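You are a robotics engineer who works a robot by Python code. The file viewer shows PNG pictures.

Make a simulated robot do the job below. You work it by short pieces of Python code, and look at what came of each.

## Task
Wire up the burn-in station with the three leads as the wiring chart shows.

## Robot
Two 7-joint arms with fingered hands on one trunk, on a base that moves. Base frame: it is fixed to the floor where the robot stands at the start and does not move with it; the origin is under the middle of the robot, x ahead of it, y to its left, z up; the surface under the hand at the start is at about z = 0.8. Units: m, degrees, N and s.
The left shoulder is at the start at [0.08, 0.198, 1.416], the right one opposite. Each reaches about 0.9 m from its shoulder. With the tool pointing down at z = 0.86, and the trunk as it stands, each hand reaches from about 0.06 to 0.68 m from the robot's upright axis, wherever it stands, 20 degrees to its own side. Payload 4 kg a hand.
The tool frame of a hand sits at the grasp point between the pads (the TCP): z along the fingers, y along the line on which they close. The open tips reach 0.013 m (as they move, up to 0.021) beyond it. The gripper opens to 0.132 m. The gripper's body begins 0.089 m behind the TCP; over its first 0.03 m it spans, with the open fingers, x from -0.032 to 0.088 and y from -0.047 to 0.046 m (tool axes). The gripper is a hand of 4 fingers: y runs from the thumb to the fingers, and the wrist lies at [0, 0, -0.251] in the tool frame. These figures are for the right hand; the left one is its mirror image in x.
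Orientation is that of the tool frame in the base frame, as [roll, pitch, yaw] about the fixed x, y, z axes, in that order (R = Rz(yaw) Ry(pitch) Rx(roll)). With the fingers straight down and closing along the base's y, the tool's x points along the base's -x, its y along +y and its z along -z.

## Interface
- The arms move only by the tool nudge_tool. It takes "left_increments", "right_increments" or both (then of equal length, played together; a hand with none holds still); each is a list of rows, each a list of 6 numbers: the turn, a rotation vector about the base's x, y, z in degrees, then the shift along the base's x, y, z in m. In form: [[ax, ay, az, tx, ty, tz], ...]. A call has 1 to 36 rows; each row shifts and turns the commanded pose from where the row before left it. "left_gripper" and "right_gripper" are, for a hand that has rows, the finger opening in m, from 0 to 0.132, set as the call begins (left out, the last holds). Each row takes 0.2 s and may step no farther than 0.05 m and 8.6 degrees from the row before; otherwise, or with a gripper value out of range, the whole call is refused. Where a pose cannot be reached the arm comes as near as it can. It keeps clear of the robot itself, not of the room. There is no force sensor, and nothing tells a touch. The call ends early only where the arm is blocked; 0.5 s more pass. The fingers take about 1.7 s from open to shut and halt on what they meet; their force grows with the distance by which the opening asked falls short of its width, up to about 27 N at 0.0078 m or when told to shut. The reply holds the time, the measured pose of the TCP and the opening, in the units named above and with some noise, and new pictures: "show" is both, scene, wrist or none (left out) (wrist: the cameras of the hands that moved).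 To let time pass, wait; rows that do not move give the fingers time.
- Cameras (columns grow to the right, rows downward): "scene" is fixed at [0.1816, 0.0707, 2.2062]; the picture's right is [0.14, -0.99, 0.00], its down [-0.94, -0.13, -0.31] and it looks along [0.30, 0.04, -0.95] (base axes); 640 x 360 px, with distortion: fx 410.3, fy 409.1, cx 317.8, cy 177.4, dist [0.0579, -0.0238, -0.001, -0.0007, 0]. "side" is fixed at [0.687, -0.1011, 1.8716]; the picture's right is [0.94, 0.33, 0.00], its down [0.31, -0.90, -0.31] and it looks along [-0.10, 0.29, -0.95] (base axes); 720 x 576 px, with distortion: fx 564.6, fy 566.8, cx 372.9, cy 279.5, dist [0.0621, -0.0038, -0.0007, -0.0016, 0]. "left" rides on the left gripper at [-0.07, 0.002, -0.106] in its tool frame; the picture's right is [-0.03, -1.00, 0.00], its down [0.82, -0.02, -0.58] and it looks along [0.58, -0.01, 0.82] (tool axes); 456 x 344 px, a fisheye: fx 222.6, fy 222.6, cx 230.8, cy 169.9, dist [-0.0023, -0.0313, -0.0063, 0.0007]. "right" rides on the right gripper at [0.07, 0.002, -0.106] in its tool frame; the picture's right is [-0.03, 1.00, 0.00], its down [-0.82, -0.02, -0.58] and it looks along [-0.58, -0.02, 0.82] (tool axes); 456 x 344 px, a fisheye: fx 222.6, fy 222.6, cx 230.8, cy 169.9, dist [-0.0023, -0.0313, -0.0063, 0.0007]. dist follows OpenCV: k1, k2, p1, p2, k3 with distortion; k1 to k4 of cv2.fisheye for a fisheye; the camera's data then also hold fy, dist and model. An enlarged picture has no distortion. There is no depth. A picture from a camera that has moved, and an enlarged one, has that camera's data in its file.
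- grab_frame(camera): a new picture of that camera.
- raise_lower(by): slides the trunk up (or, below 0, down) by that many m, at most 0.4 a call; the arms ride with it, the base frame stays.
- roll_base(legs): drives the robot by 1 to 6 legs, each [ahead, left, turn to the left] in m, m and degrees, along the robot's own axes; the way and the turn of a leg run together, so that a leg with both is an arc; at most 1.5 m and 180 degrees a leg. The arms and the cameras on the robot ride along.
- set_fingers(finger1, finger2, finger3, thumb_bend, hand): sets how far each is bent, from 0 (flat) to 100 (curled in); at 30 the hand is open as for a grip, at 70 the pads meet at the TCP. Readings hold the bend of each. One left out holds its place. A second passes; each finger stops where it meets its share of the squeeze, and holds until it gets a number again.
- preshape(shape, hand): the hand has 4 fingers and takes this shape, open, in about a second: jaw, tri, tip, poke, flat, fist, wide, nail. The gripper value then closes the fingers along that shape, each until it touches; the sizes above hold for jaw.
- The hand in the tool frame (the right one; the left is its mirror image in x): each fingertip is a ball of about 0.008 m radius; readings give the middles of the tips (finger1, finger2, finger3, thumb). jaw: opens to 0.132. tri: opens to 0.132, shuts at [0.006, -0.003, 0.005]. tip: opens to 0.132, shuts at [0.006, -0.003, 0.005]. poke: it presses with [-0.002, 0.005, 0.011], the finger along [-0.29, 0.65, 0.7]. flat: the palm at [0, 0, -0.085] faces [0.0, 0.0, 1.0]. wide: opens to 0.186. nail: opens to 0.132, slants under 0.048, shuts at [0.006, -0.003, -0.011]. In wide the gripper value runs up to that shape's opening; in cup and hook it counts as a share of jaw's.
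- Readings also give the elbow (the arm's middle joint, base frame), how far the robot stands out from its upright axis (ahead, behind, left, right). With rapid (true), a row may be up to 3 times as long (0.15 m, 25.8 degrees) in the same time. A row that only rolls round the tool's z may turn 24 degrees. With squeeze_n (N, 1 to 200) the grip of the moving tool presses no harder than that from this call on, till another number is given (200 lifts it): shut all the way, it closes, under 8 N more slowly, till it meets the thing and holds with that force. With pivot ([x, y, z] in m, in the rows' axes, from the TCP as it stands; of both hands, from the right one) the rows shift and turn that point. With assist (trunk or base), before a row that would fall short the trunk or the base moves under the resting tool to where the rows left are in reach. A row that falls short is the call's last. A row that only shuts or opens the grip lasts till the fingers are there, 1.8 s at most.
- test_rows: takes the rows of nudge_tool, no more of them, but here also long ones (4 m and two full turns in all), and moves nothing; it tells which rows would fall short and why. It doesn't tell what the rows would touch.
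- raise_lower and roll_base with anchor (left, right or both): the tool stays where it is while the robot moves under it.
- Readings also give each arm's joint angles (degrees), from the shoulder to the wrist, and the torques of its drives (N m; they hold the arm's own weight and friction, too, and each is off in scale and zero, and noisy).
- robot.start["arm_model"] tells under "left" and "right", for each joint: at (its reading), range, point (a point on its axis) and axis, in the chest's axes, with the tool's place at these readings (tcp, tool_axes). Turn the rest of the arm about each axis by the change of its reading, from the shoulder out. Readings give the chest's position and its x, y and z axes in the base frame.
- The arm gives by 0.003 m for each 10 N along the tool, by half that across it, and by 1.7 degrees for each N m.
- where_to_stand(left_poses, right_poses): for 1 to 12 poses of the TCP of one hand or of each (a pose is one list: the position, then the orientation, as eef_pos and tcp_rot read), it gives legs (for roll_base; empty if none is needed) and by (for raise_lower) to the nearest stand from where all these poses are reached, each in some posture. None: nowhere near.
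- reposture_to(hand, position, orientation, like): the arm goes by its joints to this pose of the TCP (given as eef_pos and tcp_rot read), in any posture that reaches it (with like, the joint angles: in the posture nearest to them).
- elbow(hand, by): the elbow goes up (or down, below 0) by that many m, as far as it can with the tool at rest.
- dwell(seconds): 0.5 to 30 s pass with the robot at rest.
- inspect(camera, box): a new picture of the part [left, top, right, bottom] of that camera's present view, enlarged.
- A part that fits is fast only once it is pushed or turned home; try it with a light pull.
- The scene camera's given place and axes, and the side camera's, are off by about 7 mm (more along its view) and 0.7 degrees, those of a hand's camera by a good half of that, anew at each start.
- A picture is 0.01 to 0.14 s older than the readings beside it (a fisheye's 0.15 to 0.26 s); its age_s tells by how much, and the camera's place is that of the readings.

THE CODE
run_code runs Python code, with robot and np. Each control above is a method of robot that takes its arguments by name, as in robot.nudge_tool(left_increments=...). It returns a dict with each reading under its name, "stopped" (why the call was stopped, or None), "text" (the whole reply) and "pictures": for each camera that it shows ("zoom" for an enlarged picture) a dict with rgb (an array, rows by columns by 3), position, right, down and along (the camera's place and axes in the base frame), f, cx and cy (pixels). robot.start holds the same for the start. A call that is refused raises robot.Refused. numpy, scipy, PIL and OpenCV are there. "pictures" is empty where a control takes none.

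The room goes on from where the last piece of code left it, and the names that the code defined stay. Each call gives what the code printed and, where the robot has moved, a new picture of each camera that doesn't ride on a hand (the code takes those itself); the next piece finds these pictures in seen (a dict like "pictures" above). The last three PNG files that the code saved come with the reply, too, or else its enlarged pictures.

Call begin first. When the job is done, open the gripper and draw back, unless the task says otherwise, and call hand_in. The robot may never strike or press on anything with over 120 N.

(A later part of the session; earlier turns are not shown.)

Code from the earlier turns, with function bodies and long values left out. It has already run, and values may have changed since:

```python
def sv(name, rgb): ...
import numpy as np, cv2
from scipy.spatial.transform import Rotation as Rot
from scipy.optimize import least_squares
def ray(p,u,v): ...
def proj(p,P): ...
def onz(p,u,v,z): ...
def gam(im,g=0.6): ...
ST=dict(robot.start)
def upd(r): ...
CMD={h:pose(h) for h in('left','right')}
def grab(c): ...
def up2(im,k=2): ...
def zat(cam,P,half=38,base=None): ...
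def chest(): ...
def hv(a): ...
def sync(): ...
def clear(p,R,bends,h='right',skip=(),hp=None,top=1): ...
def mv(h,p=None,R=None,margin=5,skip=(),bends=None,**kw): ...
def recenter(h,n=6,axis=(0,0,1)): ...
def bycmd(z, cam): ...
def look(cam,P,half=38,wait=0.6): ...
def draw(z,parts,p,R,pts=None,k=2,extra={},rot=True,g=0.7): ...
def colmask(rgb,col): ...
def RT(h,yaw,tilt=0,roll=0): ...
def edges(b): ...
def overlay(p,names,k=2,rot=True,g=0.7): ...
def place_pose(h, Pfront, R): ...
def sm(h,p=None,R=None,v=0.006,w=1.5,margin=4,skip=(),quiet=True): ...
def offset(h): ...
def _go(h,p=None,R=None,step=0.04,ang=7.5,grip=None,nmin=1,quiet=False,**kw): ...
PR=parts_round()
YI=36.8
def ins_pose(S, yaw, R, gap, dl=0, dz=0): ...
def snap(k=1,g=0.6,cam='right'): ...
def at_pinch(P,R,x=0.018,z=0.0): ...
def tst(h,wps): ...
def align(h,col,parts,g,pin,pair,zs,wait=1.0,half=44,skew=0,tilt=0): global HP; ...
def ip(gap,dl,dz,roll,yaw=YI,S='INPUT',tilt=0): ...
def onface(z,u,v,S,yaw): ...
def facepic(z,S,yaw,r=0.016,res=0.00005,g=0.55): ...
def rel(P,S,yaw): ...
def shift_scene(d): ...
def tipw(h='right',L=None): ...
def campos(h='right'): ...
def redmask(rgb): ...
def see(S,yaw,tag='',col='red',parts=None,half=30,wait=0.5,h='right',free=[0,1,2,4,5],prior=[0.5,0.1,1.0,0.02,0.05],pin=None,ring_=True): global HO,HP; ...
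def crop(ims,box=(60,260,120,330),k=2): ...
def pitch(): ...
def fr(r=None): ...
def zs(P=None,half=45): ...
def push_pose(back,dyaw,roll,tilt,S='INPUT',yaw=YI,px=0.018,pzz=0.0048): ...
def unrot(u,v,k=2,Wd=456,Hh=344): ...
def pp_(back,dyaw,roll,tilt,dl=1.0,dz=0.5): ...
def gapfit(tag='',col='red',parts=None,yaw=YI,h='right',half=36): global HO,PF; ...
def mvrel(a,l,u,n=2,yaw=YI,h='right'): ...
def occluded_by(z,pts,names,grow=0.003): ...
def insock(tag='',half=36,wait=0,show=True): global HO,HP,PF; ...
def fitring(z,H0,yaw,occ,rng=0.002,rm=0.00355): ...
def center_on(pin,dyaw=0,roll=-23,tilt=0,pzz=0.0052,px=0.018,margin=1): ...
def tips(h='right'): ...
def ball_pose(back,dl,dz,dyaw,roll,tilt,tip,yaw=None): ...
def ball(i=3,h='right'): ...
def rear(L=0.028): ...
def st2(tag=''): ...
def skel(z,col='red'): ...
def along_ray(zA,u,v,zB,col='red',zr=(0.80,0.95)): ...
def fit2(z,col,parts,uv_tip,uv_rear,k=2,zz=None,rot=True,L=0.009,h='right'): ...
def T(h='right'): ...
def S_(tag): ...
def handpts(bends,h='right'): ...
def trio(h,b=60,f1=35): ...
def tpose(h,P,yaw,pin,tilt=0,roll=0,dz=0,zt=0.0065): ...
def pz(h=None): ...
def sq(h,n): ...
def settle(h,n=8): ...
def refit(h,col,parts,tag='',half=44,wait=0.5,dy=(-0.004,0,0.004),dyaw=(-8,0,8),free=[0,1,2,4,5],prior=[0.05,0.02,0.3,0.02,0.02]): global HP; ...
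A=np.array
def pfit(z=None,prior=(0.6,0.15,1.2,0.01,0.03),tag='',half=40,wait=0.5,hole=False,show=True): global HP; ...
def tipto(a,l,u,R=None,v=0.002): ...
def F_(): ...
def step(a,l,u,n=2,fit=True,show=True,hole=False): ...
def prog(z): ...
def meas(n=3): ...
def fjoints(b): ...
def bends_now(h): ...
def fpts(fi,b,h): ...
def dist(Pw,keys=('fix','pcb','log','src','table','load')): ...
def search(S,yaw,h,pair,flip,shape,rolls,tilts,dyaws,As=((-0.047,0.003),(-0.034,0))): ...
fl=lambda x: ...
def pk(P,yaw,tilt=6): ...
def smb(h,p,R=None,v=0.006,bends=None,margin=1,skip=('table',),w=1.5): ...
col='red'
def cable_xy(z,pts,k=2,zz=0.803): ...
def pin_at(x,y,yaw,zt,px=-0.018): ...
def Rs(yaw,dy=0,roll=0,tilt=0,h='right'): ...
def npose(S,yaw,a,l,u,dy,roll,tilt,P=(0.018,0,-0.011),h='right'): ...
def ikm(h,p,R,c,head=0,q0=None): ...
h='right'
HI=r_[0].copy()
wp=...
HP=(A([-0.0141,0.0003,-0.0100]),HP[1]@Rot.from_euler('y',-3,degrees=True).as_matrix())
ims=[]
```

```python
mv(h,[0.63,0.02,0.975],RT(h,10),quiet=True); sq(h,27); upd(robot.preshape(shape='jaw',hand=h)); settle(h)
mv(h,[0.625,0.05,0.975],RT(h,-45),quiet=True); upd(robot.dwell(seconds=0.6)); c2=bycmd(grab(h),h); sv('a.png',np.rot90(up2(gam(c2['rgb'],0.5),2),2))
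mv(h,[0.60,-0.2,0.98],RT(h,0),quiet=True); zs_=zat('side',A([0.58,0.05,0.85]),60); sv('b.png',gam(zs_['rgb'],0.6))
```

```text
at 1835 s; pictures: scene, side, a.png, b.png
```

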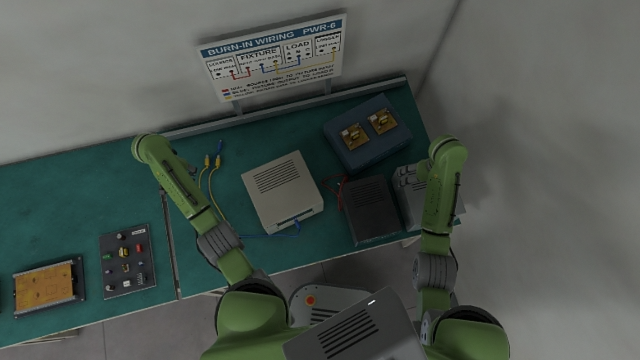

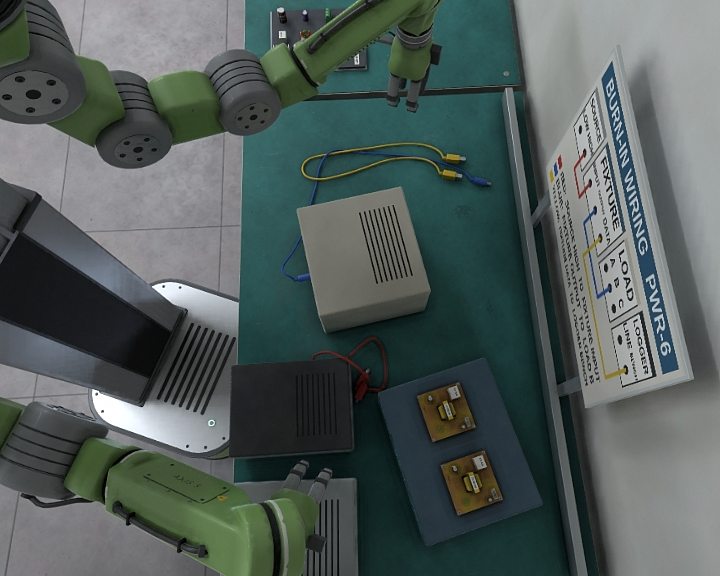

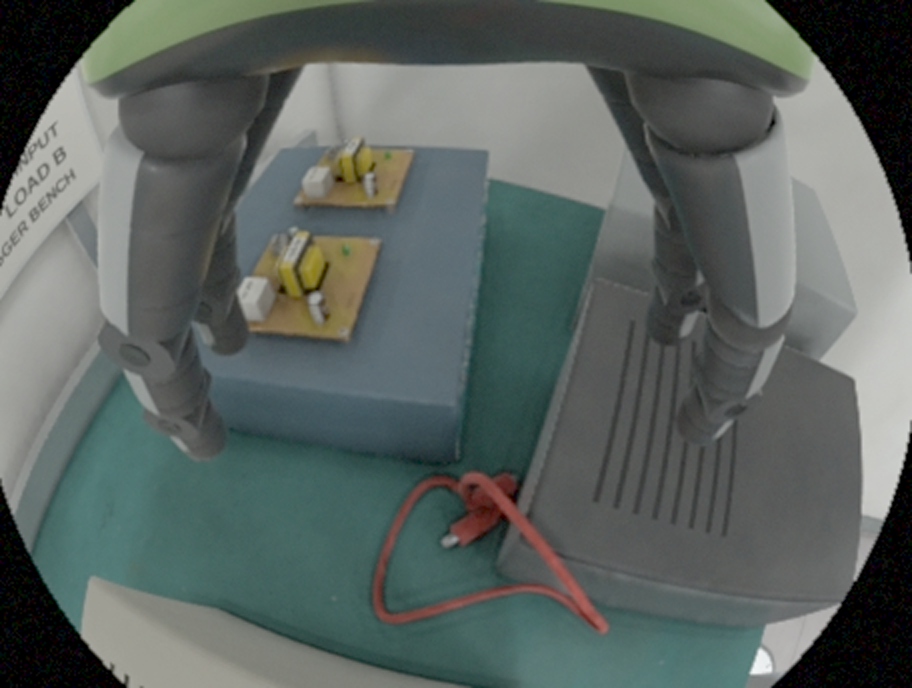

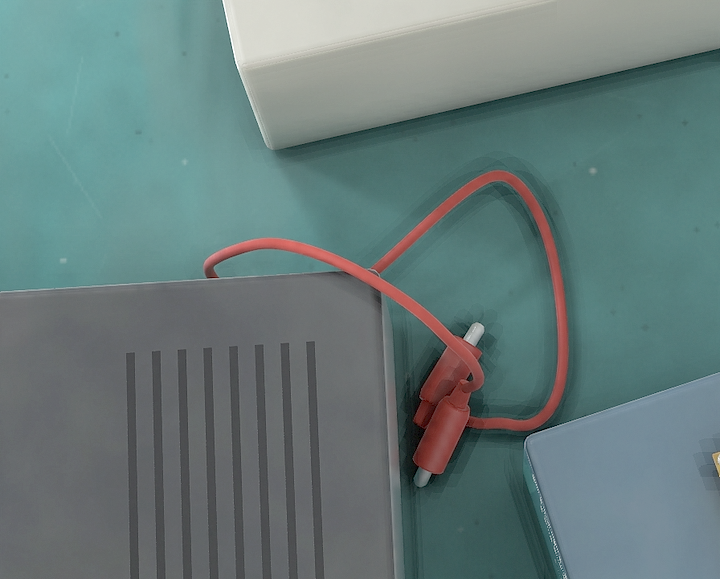

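```python
from scipy import ndimage as ndi
VW=[zs_]
for p,yaw_ in [([0.60,0.04,0.97],20),([0.60,0.06,0.965],-45),([0.61,0.05,0.965],-100)]:
    mv(h,p,RT(h,yaw_),quiet=True); VW.append(look(h,[0.595,0.045,0.89],70))
def cdist(z,col='red'):
    m=colmask(z['rgb'],col)>1; return ndi.distance_transform_edt(~m)-ndi.distance_transform_edt(m)
DD=[cdist(z) for z in VW]
def carve(uv,zr=(0.80,0.96)):
    zs=np.arange(*zr,0.0003); P=A([onz(VW[0],*uv,q) for q in zs]); sc=[]
    for z,D in zip(VW[1:],DD[1:]):
        q=proj(z,P); s=z['f']/((P-z['position'])@z['along']); sc.append(ndi.map_coordinates(D,[q[:,1],q[:,0]],order=1,cval=99)/s*1000)
    sc=A(sc); i=np.argmin(np.maximum(sc,-2.3).sum(0)); return np.round(P[i],4),np.round(sc[:,i],1)
for uv in [(215,260),(270,243),(330,259),(380,284),(420,313),(450,341),(475,368)]: print(uv,*carve(uv))
sv('a.png',np.hstack([draw(z,None,None,None,k=1) for z in VW[1:]]))
```

```text
(215, 260) [0.519  0.0473 0.8195] [33.2 -1.2 -2.2]
(270, 243) [0.5413 0.0556 0.8516] [ 7.2 -2.  -2. ]
(330, 259) [0.5633 0.0591 0.8399] [ 2.2 -0.6 -1.5]
(380, 284) [0.5908 0.0466 0.9035] [ 4.1 -2.3 -2.9]
(420, 313) [0.607  0.0429 0.8948] [ 3.  -1.1 -2.4]
(450, 341) [0.6193 0.0393 0.8786] [-1.7 -2.4 -1.8]
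(475, 368) [0.6284 0.0394 0.8315] [-0.6 -3.4 -2.1]
at 1843 s; pictures: scene, side, a.png
```

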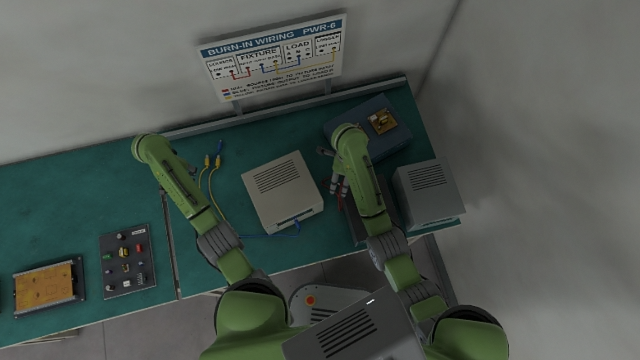

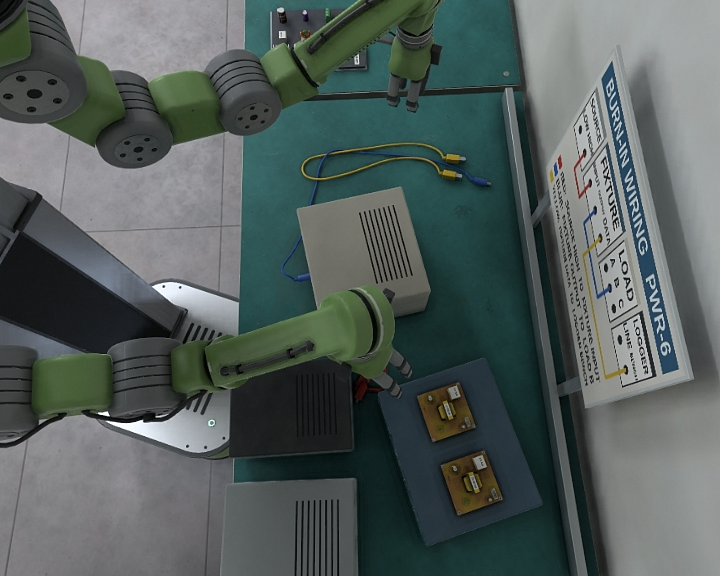

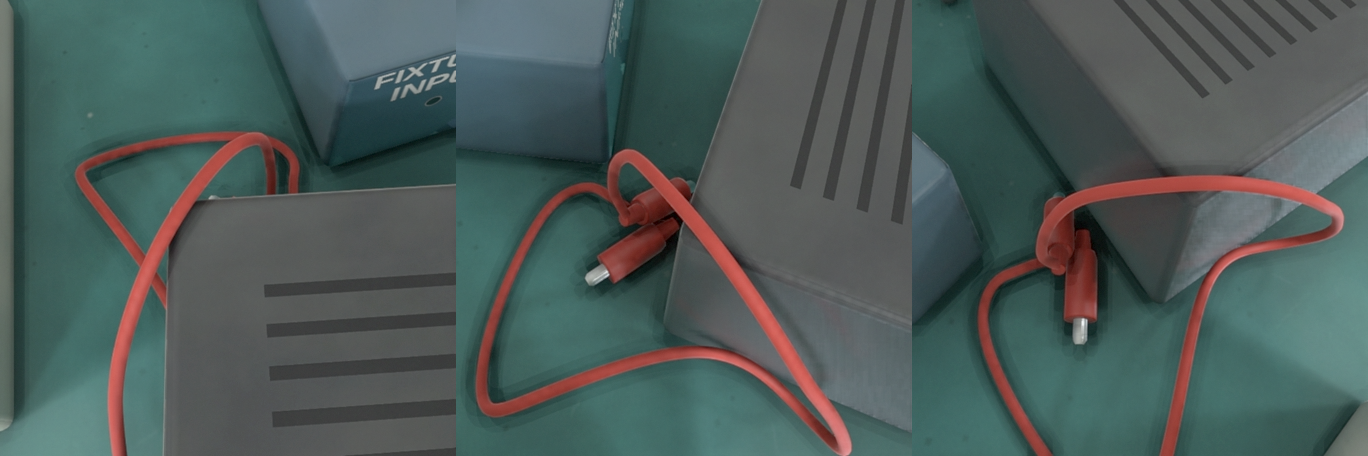

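```python
mv(h,[0.60,0.03,0.985],RT(h,10),quiet=True)
def prep(h,op=0.020,f2=0,f3=0):
    sq(h,27); upd(robot.preshape(shape='nail',hand=h)); upd(robot.nudge_tool(**{h+'_increments':[[0]*6],h+'_gripper':op})); settle(h)
    upd(robot.set_fingers(hand=h,finger2=f2,finger3=f3)); return settle(h,20)
for num,s in ((84,6),(92,6)):
    print(prep(h)); sq(h,s); upd(robot.set_fingers(hand=h,finger1=num,thumb_bend=num)); print(' ',num,T(h)[::3])
    for i in range(7): upd(robot.dwell(seconds=0.5)); print('   ',T(h)[::3],ST['right_bend'])
```

```text
[[18.1, 16.2, -11.1], [-17.7, 102.6, -14.1], [-17.7, -103.6, -12.8], [17.6, -18.4, -10.7]]
  84 [[17.5, 12.3, -7.6], [18.3, -12.7, -3.5]]
    [[18.0, 9.9, -7.1], [17.3, -9.9, -2.2]] [73.0, 0.0, 0.0, 84.0]
    [[17.8, 8.0, -6.6], [18.2, -5.0, -1.1]] [73.0, 0.0, 0.0, 82.0]
    [[18.1, 8.6, -5.6], [17.4, -3.0, -1.4]] [73.0, 0.0, 0.0, 80.0]
    [[17.8, 10.0, -6.2], [17.6, -0.7, -1.9]] [72.0, 0.0, 0.0, 80.0]
    [[17.6, 11.2, -6.6], [17.6, -0.7, -1.9]] [72.0, 0.0, 0.0, 80.0]
    [[17.6, 11.2, -6.6], [18.2, 0.1, -1.5]] [72.0, 0.0, 0.0, 80.0]
    [[17.6, 11.2, -6.6], [18.2, 0.1, -1.5]] [72.0, 0.0, 0.0, 80.0]
[[17.7, 17.9, -11.0], [-18.2, 103.2, -12.8], [-18.4, -103.2, -12.9], [18.3, -18.8, -11.0]]
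  92 [[17.8, 7.6, -14.3], [18.6, -10.4, -8.4]]
    [[17.7, 7.0, -14.8], [18.5, -7.1, -7.0]] [76.0, 0.0, 0.0, 61.0]
    [[18.8, 5.6, -13.9], [17.7, -5.7, -5.5]] [76.0, 0.0, 0.0, 63.0]
    [[17.5, 6.8, -13.8], [17.1, -3.9, -4.8]] [75.0, 0.0, 0.0, 80.0]
    [[17.7, 8.1, -12.3], [17.1, -3.9, -4.8]] [75.0, 0.0, 0.0, 80.0]
    [[18.3, 9.0, -12.9], [18.1, -3.8, -4.7]] [75.0, 0.0, 0.0, 80.0]
    [[17.7, 9.5, -12.6], [18.2, -1.5, -4.8]] [74.0, 0.0, 0.0, 79.0]
    [[17.7, 9.5, -12.6], [18.2, -1.5, -4.8]] [74.0, 0.0, 0.0, 79.0]
at 1878 s; pictures: scene, side
```

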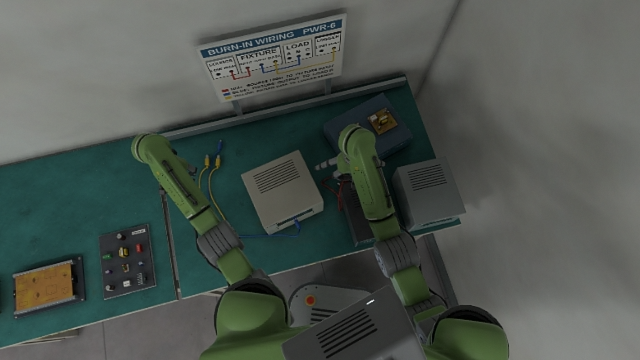

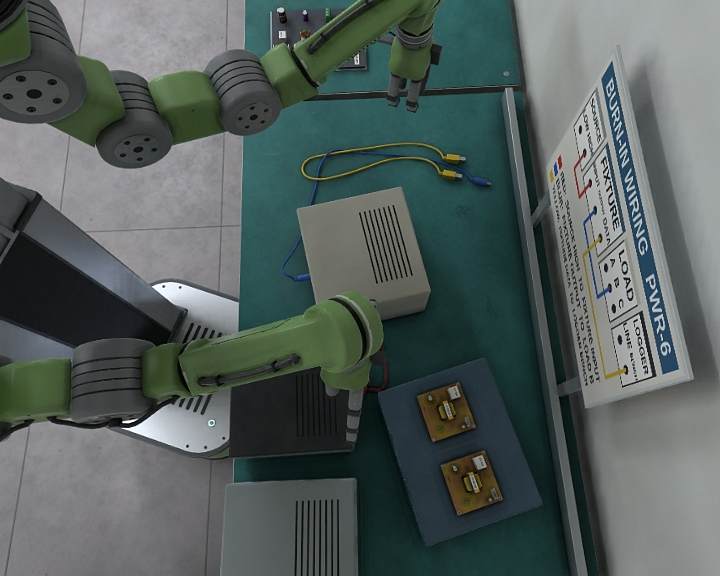

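```python
sq(h,27); upd(robot.preshape(shape='nail',hand=h)); upd(robot.nudge_tool(right_increments=[[0]*6],right_gripper=0.022)); settle(h)
def cfit(P0,views,DDs,rng=0.012):
    # best point of the cable's centre line near P0
    def f(P):
        r=[]
        for z,D in zip(views,DDs):
            q=proj(z,P)[0]; s=z['f']/((P-z['position'])@z['along']); r.append(ndi.map_coordinates(ndi.gaussian_filter(D,1.0),[[q[1]],[q[0]]],order=1,cval=99)[0]/s*1000)
        return np.r_[A(r)+2.8,(P-P0)*1000*0.05]
    s=least_squares(f,A(P0),x_scale=0.001,diff_step=None,jac='3-point'); return np.round(s.x,4),np.round(f(s.x)[:len(views)]-2.8,1)
def carve2(ref,uv,others,zr=(0.85,0.94)):
    zs=np.arange(*zr,0.0002); P=A([onz(ref,*uv,q) for q in zs]); sc=[]
    for z,D in others:
        q=proj(z,P); s=z['f']/((P-z['position'])@z['along']); sc.append(ndi.map_coordinates(D,[q[:,1],q[:,0]],order=1,cval=99)/s*1000)
    sc=A(sc); i=np.argmin(sc.sum(0)); return np.round(P[i],4),np.round(sc[:,i],1)
CP=[]
for u,v in [(690,218),(672,194),(655,175),(640,161)]:
    r_=carve2(VW[2],unrot(u-456,v,1,456,456),[(VW[1],DD[1]),(VW[3],DD[3])]); print(r_); CP.append(r_[0])
```

```text
(array([0.5836, 0.0531, 0.9106]), array([-2.5, -0.7]))
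(array([0.5916, 0.0512, 0.9104]), array([-2.2, -1.4]))
(array([0.6146, 0.0294, 0.8534]), array([-0.9, -5.7]))
(array([0.6144, 0.0385, 0.8792]), array([-2. , -3.7]))
at 1884 s; pictures: scene, side
```

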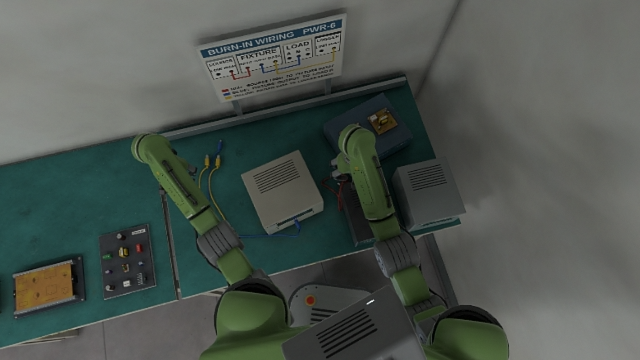

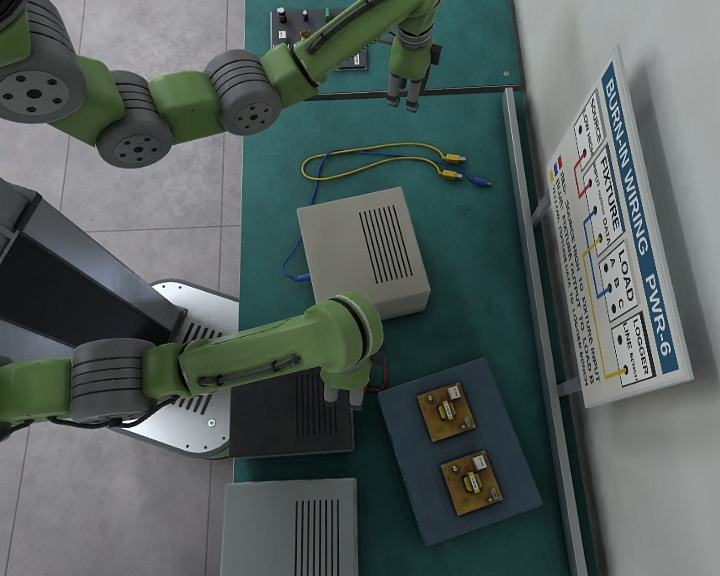

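```python
CP=[]
for (u,v),zr in [((1160,184),(0.895,0.93)),((1130,185),(0.89,0.93)),((1100,189),(0.88,0.92)),((1075,197),(0.87,0.915)),((1055,212),(0.86,0.90))]:
    r_=carve2(VW[3],unrot(u-912,v,1,456,456),[(VW[1],DD[1]),(VW[2],DD[2])],zr); print(r_); CP.append(r_[0])
for P in CP[1:4]:
    print(P,[(yy,ti,clear(A(P)-RT(h,yy,ti)@[0.018,0,-0.011],RT(h,yy,ti),bends_now(h),h)) for yy in(0,15) for ti in (5,12)])
```

```text
(array([0.5891, 0.0511, 0.9136]), array([-2.1, -3. ]))
(array([0.5967, 0.0489, 0.9114]), array([-2.2, -0.4]))
(array([0.6045, 0.0469, 0.9078]), array([-2.9, -0.3]))
(array([0.6111, 0.0439, 0.8986]), array([-2.2, -0.5]))
(array([0.6171, 0.0417, 0.8846]), array([-2.3, -2.6]))
[0.5967 0.0489 0.9114] [(0, 5, (-3.6, 'log', 'f4.2')), (0, 12, (-3.7, 'log', 'f4.2')), (15, 5, (1.0, 'log', 'f4.2')), (15, 12, (0.8, 'log', 'f4.2'))]
[0.6045 0.0469 0.9078] [(0, 5, (-2.4, 'log', 'f4.1')), (0, 12, (-2.8, 'log', 'f4.1')), (15, 5, (4.4, 'log', 'f4.1')), (15, 12, (3.5, 'log', 'f4.1'))]
[0.6111 0.0439 0.8986] [(0, 5, (-3.3, 'log', 'f4.1')), (0, 12, (-4.7, 'log', 'f4.1')), (15, 5, (7.0, 'log', 'f4.1')), (15, 12, (5.4, 'log', 'f4.1'))]
at 1884 s; pictures: none, as the robot has not moved
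```

```python
ims=[]; PC=A([0.6062,0.0460,0.9045]); R=RT(h,17,5); p=PC-R@[0.018,0,-0.0105]
mv(h,p+[0,0,0.04],R,quiet=True); recenter(h,4); sm(h,p+[0,0,0.012],R,margin=2); sm(h,p,R,v=0.003,margin=2)
z=look(h,PC,50); ims.append(draw(z,None,None,None,k=1,extra={'c':PC,'a':CP[1],'b':CP[3]}))
upd(robot.nudge_tool(right_increments=[[0]*6],right_gripper=0.0,squeeze_n=7)); print(settle(h))
z=look(h,PC,50); ims.append(draw(z,None,None,None,k=1,extra={'c':PC}))
sm(h,p+[0,0,0.025],v=0.004,margin=2); z=look(h,PC+[0,0,0.025],50); ims.append(draw(z,None,None,None,k=1)); print(T(h))
sv('a.png',np.hstack(ims)); sv('b.png',snap(2,0.5))
```

```text
recenter [-0.6  1.  -0.3] [-0.06  0.19  0.2 ] sd [0.8 0.9 0.4]
[[18.3, 6.7, -9.5], [-17.7, 6.4, -9.7], [-17.9, -4.9, -10.4], [17.9, -7.6, -9.0]]
[[18.3, 6.7, -9.5], [-17.7, 6.4, -9.7], [-17.9, -4.9, -10.4], [17.9, -7.6, -9.0]]
at 1900 s; pictures: scene, side, a.png, b.png
```

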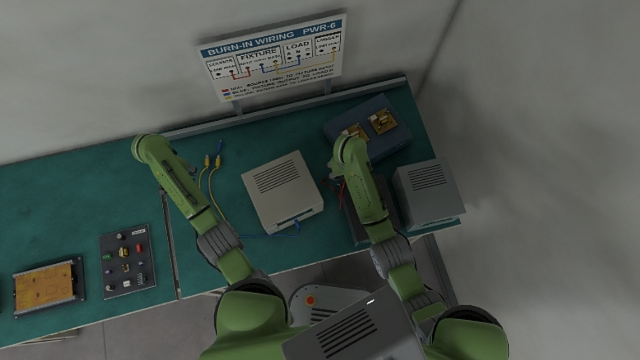

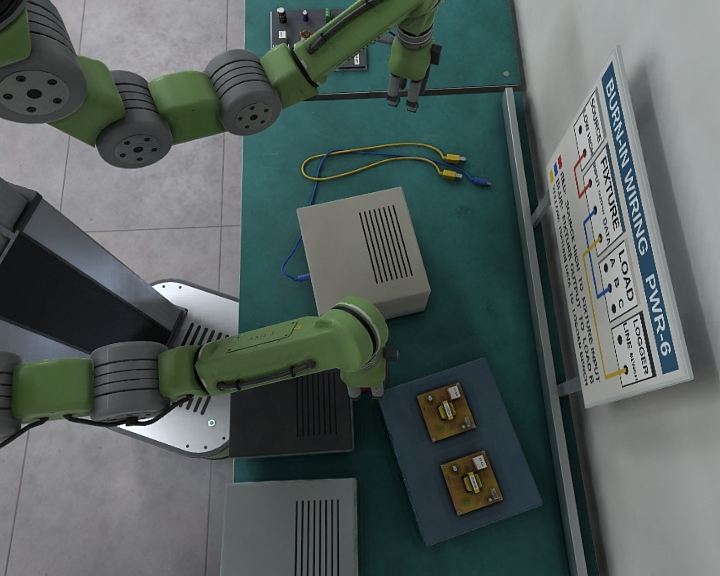

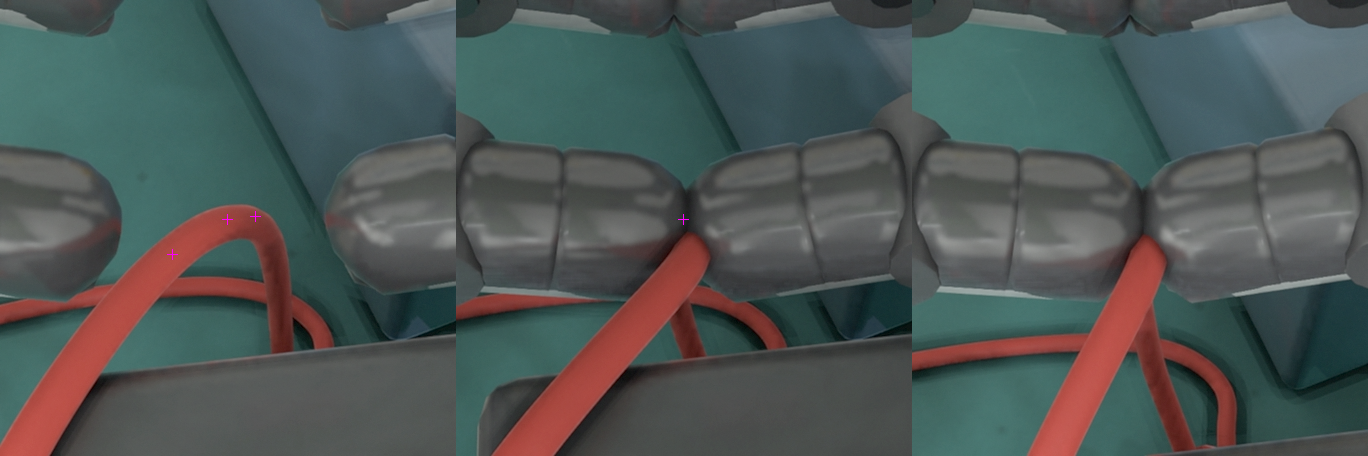

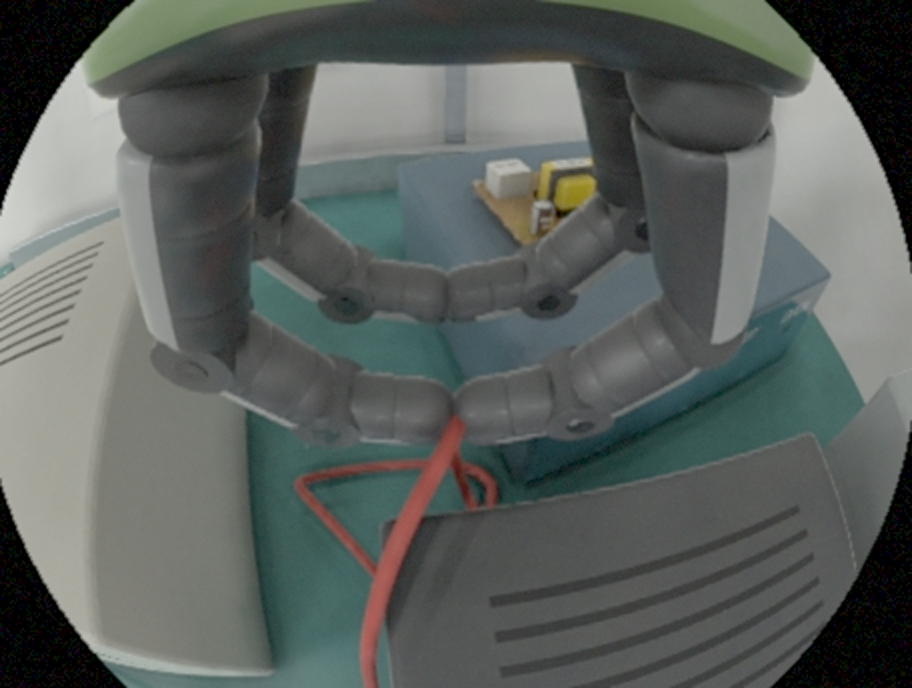

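```python
ims=[]
sm(h,[0.63,0.05,0.985],RT(h,17,5),v=0.005); upd(robot.dwell(seconds=0.6)); ims.append(snap(1,0.5)); print(T(h))
upd(robot.raise_lower(by=0.06)); sync(); print(CMD[h][0],chest()[0],T(h)); ims.append(snap(1,0.5))
sv('a.png',up2(np.hstack(ims),2)); zs_=zat('side',A([0.60,0.04,0.9]),60); sv('b.png',gam(zs_['rgb'],0.6))
```

```text
[[18.3, 6.7, -9.5], [-17.7, 6.4, -9.7], [-17.9, -4.9, -10.4], [17.9, -7.6, -9.0]]
[0.6321 0.0495 1.0449] [0.0782 0.0038 1.3804] [[18.3, 6.7, -9.5], [-17.7, 6.4, -9.7], [-17.9, -4.9, -10.4], [17.9, -7.6, -9.0]]
at 1906 s; pictures: scene, side, a.png, b.png
```

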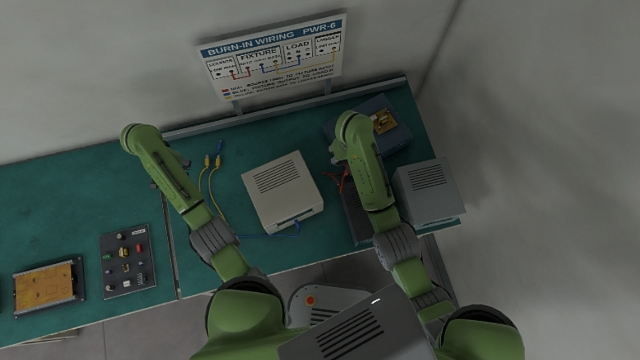

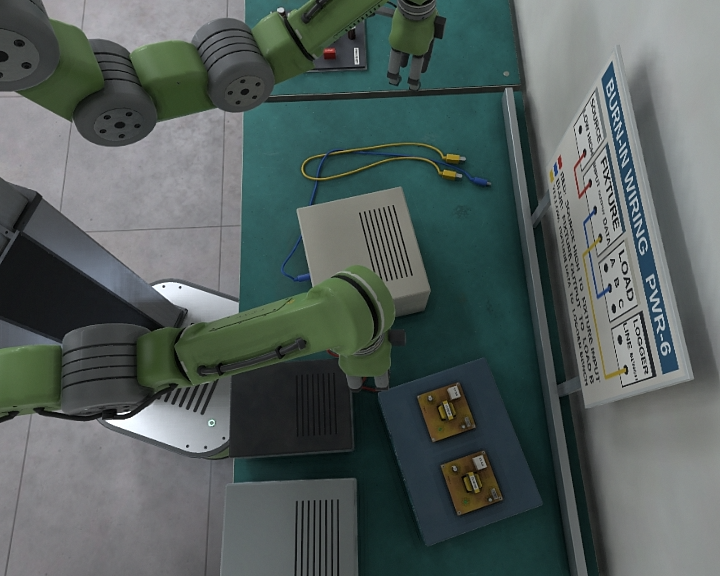

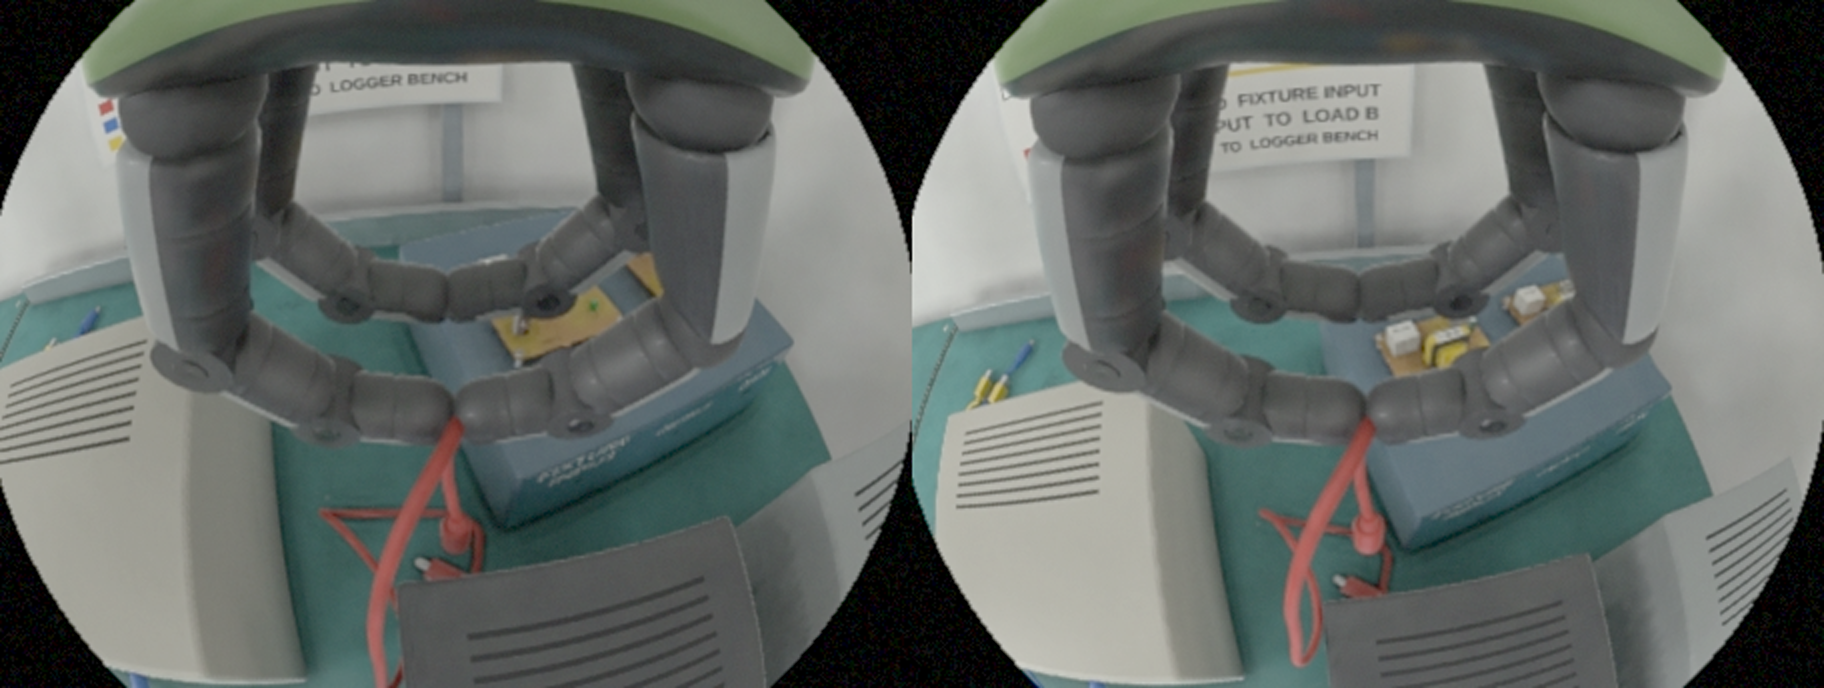

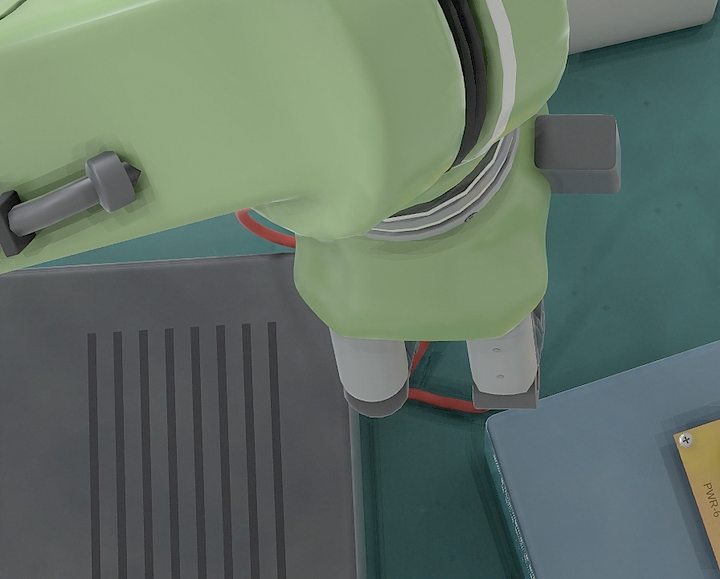

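```python
wp=[(A([0.625,0.03,1.065]),RT(h,0,5)),(A([0.56,-0.07,1.065]),RT(h,-55,8))]; print(tst(h,wp+[(A([0.545,-0.06,1.02]),RT(h,-60,5)),(A([0.52,0.0,0.93]),RT(h,-65,0))]))
for p,R in wp: sm(h,p,R,v=0.005,w=2)
print(ST['right_joint angles'],T(h))
z=look(h,CMD[h][0]+[-0.005,0.015,-0.10],45,1.0); sv('a.png',draw(z,None,None,None)); sv('b.png',snap(2,0.5))
```

```text
every row is in reach
[-21.9, -13.9, 79.1, 53.6, 101.9, 159.0, 93.4] [[18.3, 6.7, -9.5], [-17.7, 6.4, -9.7], [-17.9, -4.9, -10.4], [18.2, -6.9, -9.7]]
at 1917 s; pictures: scene, side, a.png, b.png
```

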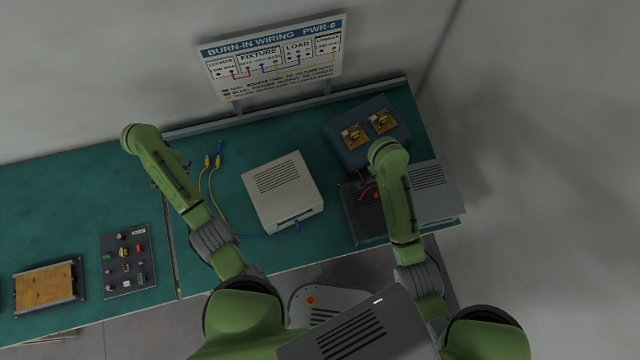

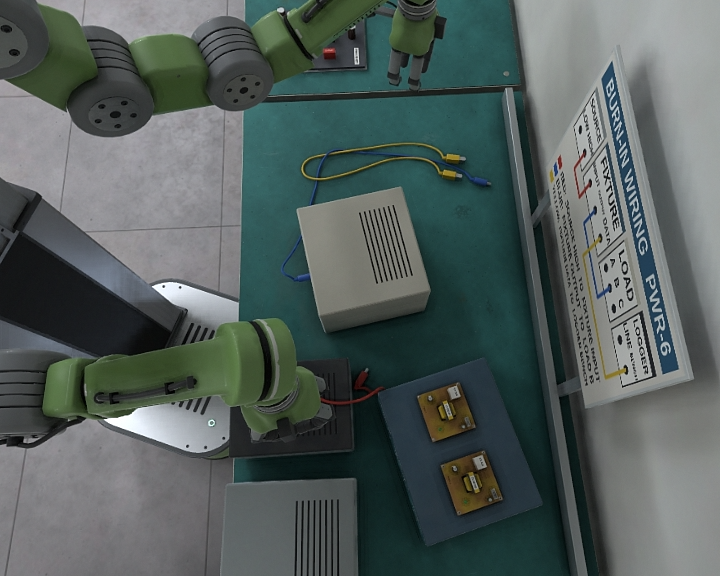

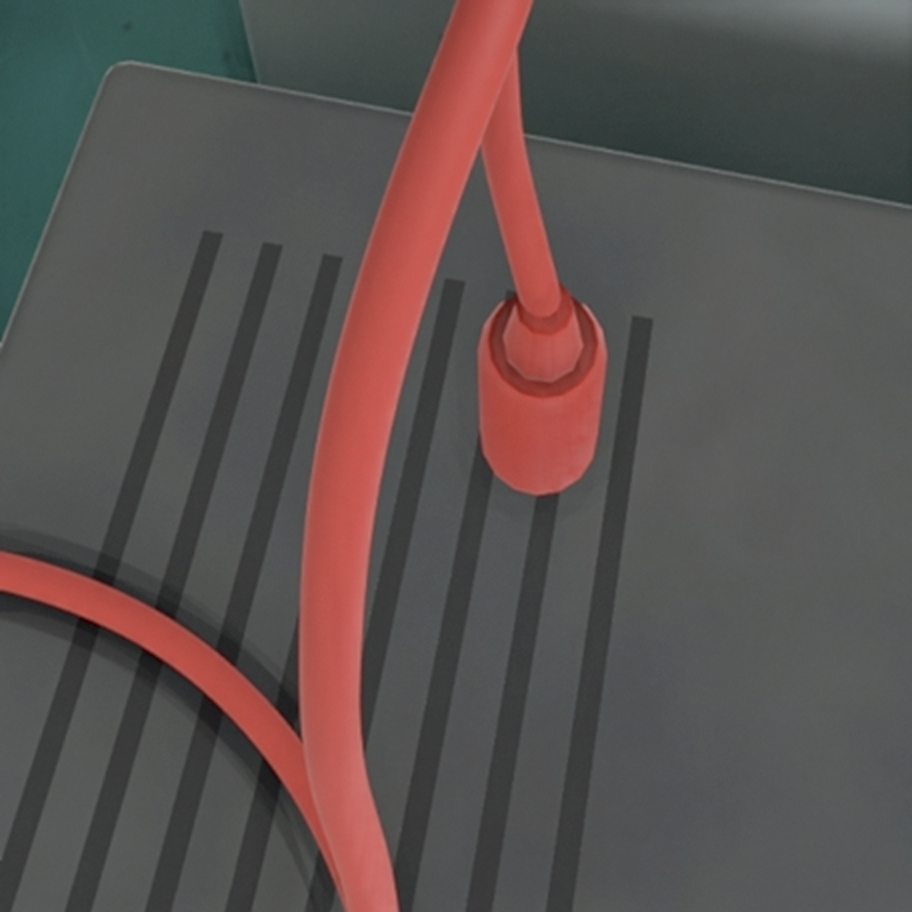

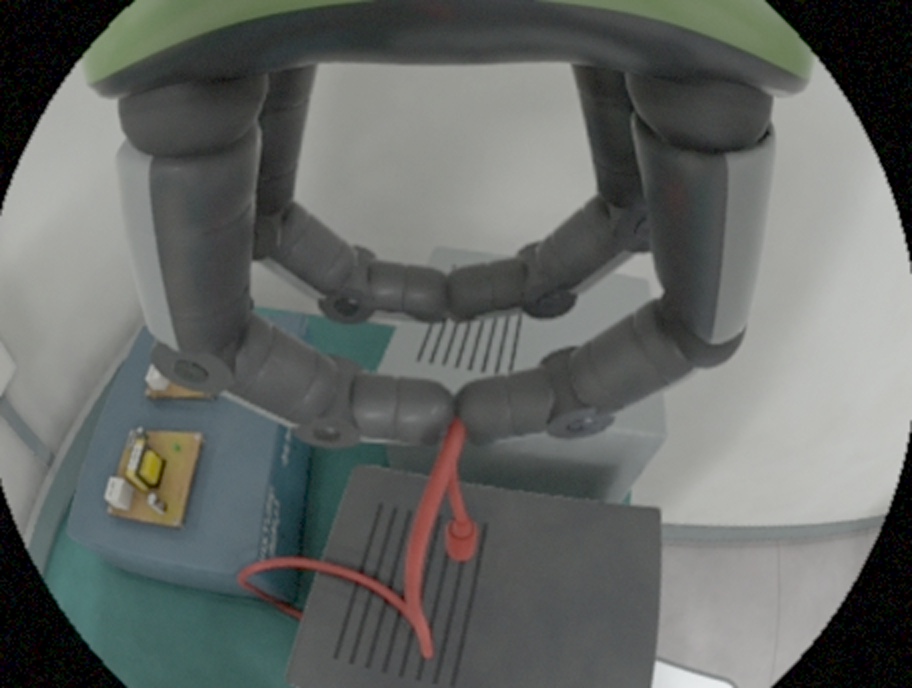

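```python
d=z['f']*0.013/62.5; rr=ray(z,*unrot(541,350,2,456,456)); Pr=z['position']+rr*d/(rr@z['along']); print('rear',Pr,'tip z',Pr[2]-0.037,'rel hand',Pr-CMD[h][0])
print(ST['trunk travel left (down, up)'])
upd(robot.raise_lower(by=0.025)); sync(); print(CMD[h][0],chest()[0],T(h))
for R in (RT(h,-60,8),Rs(0,0,0,0)@Rot.from_euler('y',-12,degrees=True).as_matrix()@RT(h,-60,0)):
    print(tst(h,[(A([0.565,-0.235,1.09]),R),(A([0.55,-0.20,1.04]),R),(A([0.525,-0.12,0.955]),RT(h,-68,0))]))
```

```text
rear [ 0.5489 -0.0617  0.9722] tip z 0.9352352022346386 rel hand [-0.0111  0.0083 -0.0928]
[-0.809, 0.031]
[ 0.5587 -0.0688  1.0893] [0.0765 0.0014 1.4234] [[18.3, 6.7, -9.5], [-17.7, 6.4, -9.7], [-17.9, -4.9, -10.4], [18.2, -6.9, -9.7]]
every row is in reach
right hand would fall short: row 1, 2, 3 (row 1: joint 4, 6 at its end (1 is at the shoulder); short by 0.145 m and 149.0 degrees; another posture of the arm reaches the last pose; with assist the robot looks for a place from which the rows are in reach)
at 1919 s; pictures: scene, side
```

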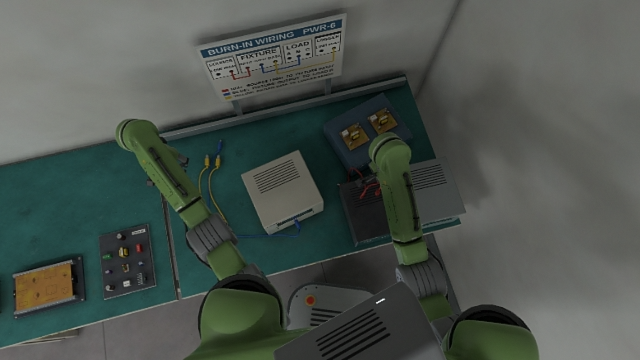

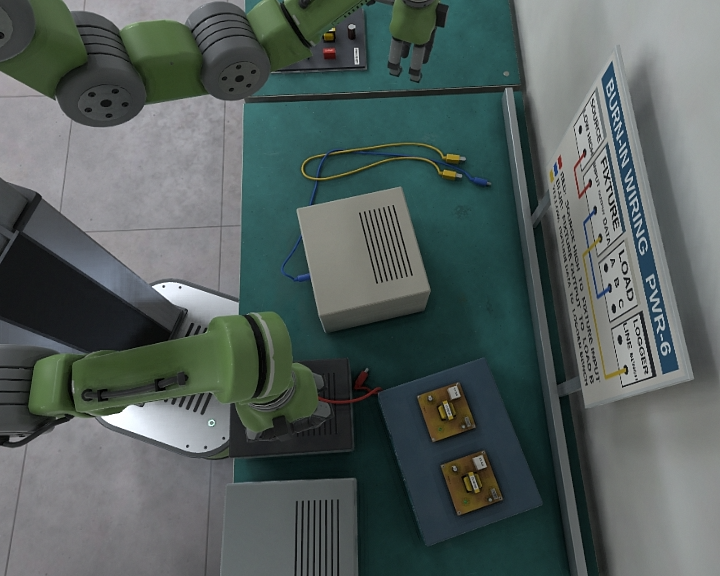

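```python
ims=[]; R=RT(h,-62,8); TP=A([0.562,-0.25,0.931]); off=A([0.011,-0.008,0])
sm(h,TP+off+[0,0,0.143],R,v=0.005); upd(robot.dwell(seconds=1.0)); ims.append(snap(1,0.5))
for ang,rad in ((0,0.128),(25,0.125),(50,0.122),(70,0.12),(82,0.12)):
    a_=np.radians(ang); sm(h,TP+off+hv(112)*rad*np.sin(a_)+[0,0,rad*np.cos(a_)],RT(h,-62-ang*0.07,8-ang*0.1),v=0.005,margin=3)
    if ang in(50,82): upd(robot.dwell(seconds=0.6)); ims.append(snap(1,0.5))
sv('a.png',np.hstack(ims)); sv('b.png',snap(2,0.5)); print(CMD[h][0],T(h))
```

```text
[ 0.5285 -0.1478  0.9477] [[18.3, 6.7, -9.5], [-17.7, 6.4, -9.7], [-17.9, -4.9, -10.4], [18.2, -6.9, -9.7]]
at 1948 s; pictures: scene, side, a.png, b.png
```

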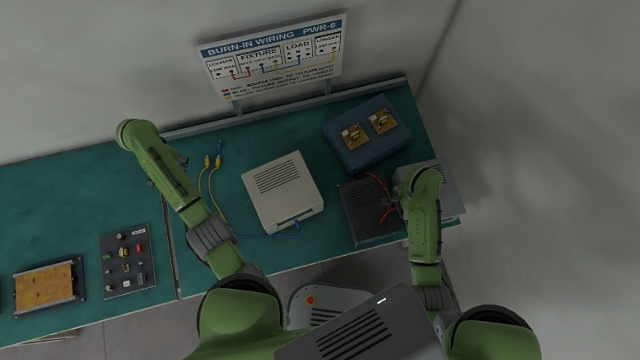

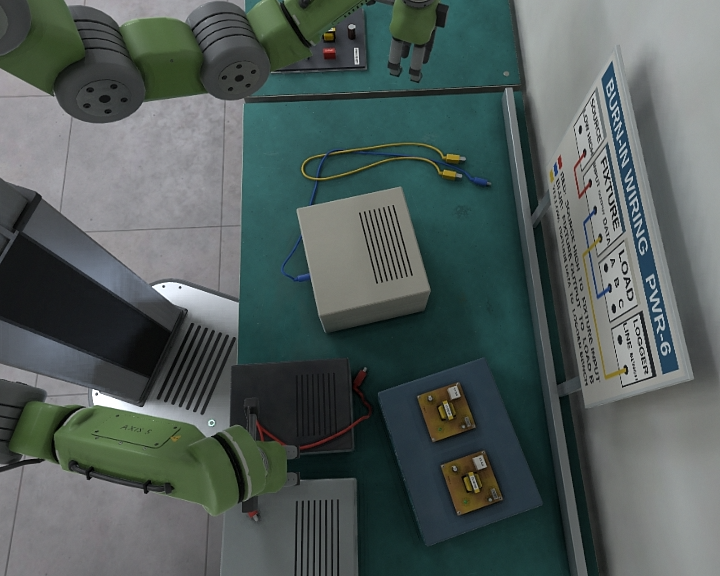

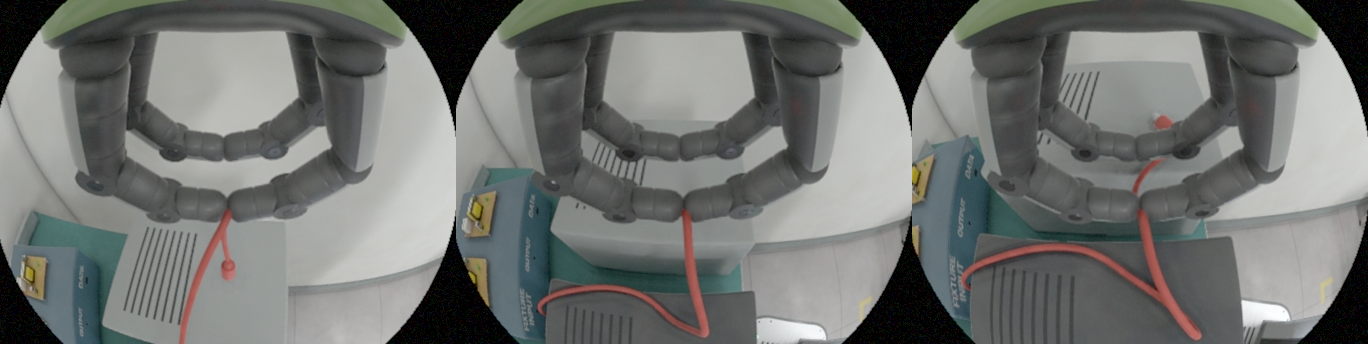

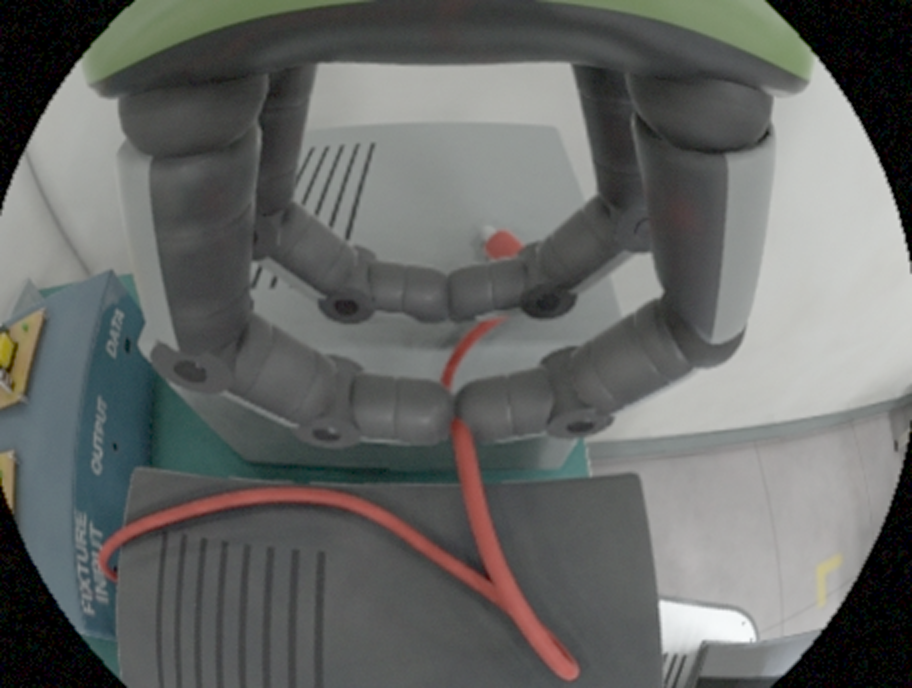

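```python
sm(h,CMD[h][0]+[0.004,0.002,-0.008],v=0.003,margin=1)
upd(robot.nudge_tool(right_increments=[[0]*6],right_gripper=0.03)); settle(h)
sm(h,CMD[h][0]+[0,0,0.04],v=0.006); upd(robot.dwell(seconds=0.6)); sv('a.png',snap(2,0.5))
mv(h,[0.60,-0.02,1.0],RT(h,-40),quiet=True); mv(h,[0.625,0.05,0.985],RT(h,-50),quiet=True); upd(robot.dwell(seconds=0.6)); sv('b.png',snap(2,0.5))
```

```text
at 1959 s; pictures: scene, side, a.png, b.png
```

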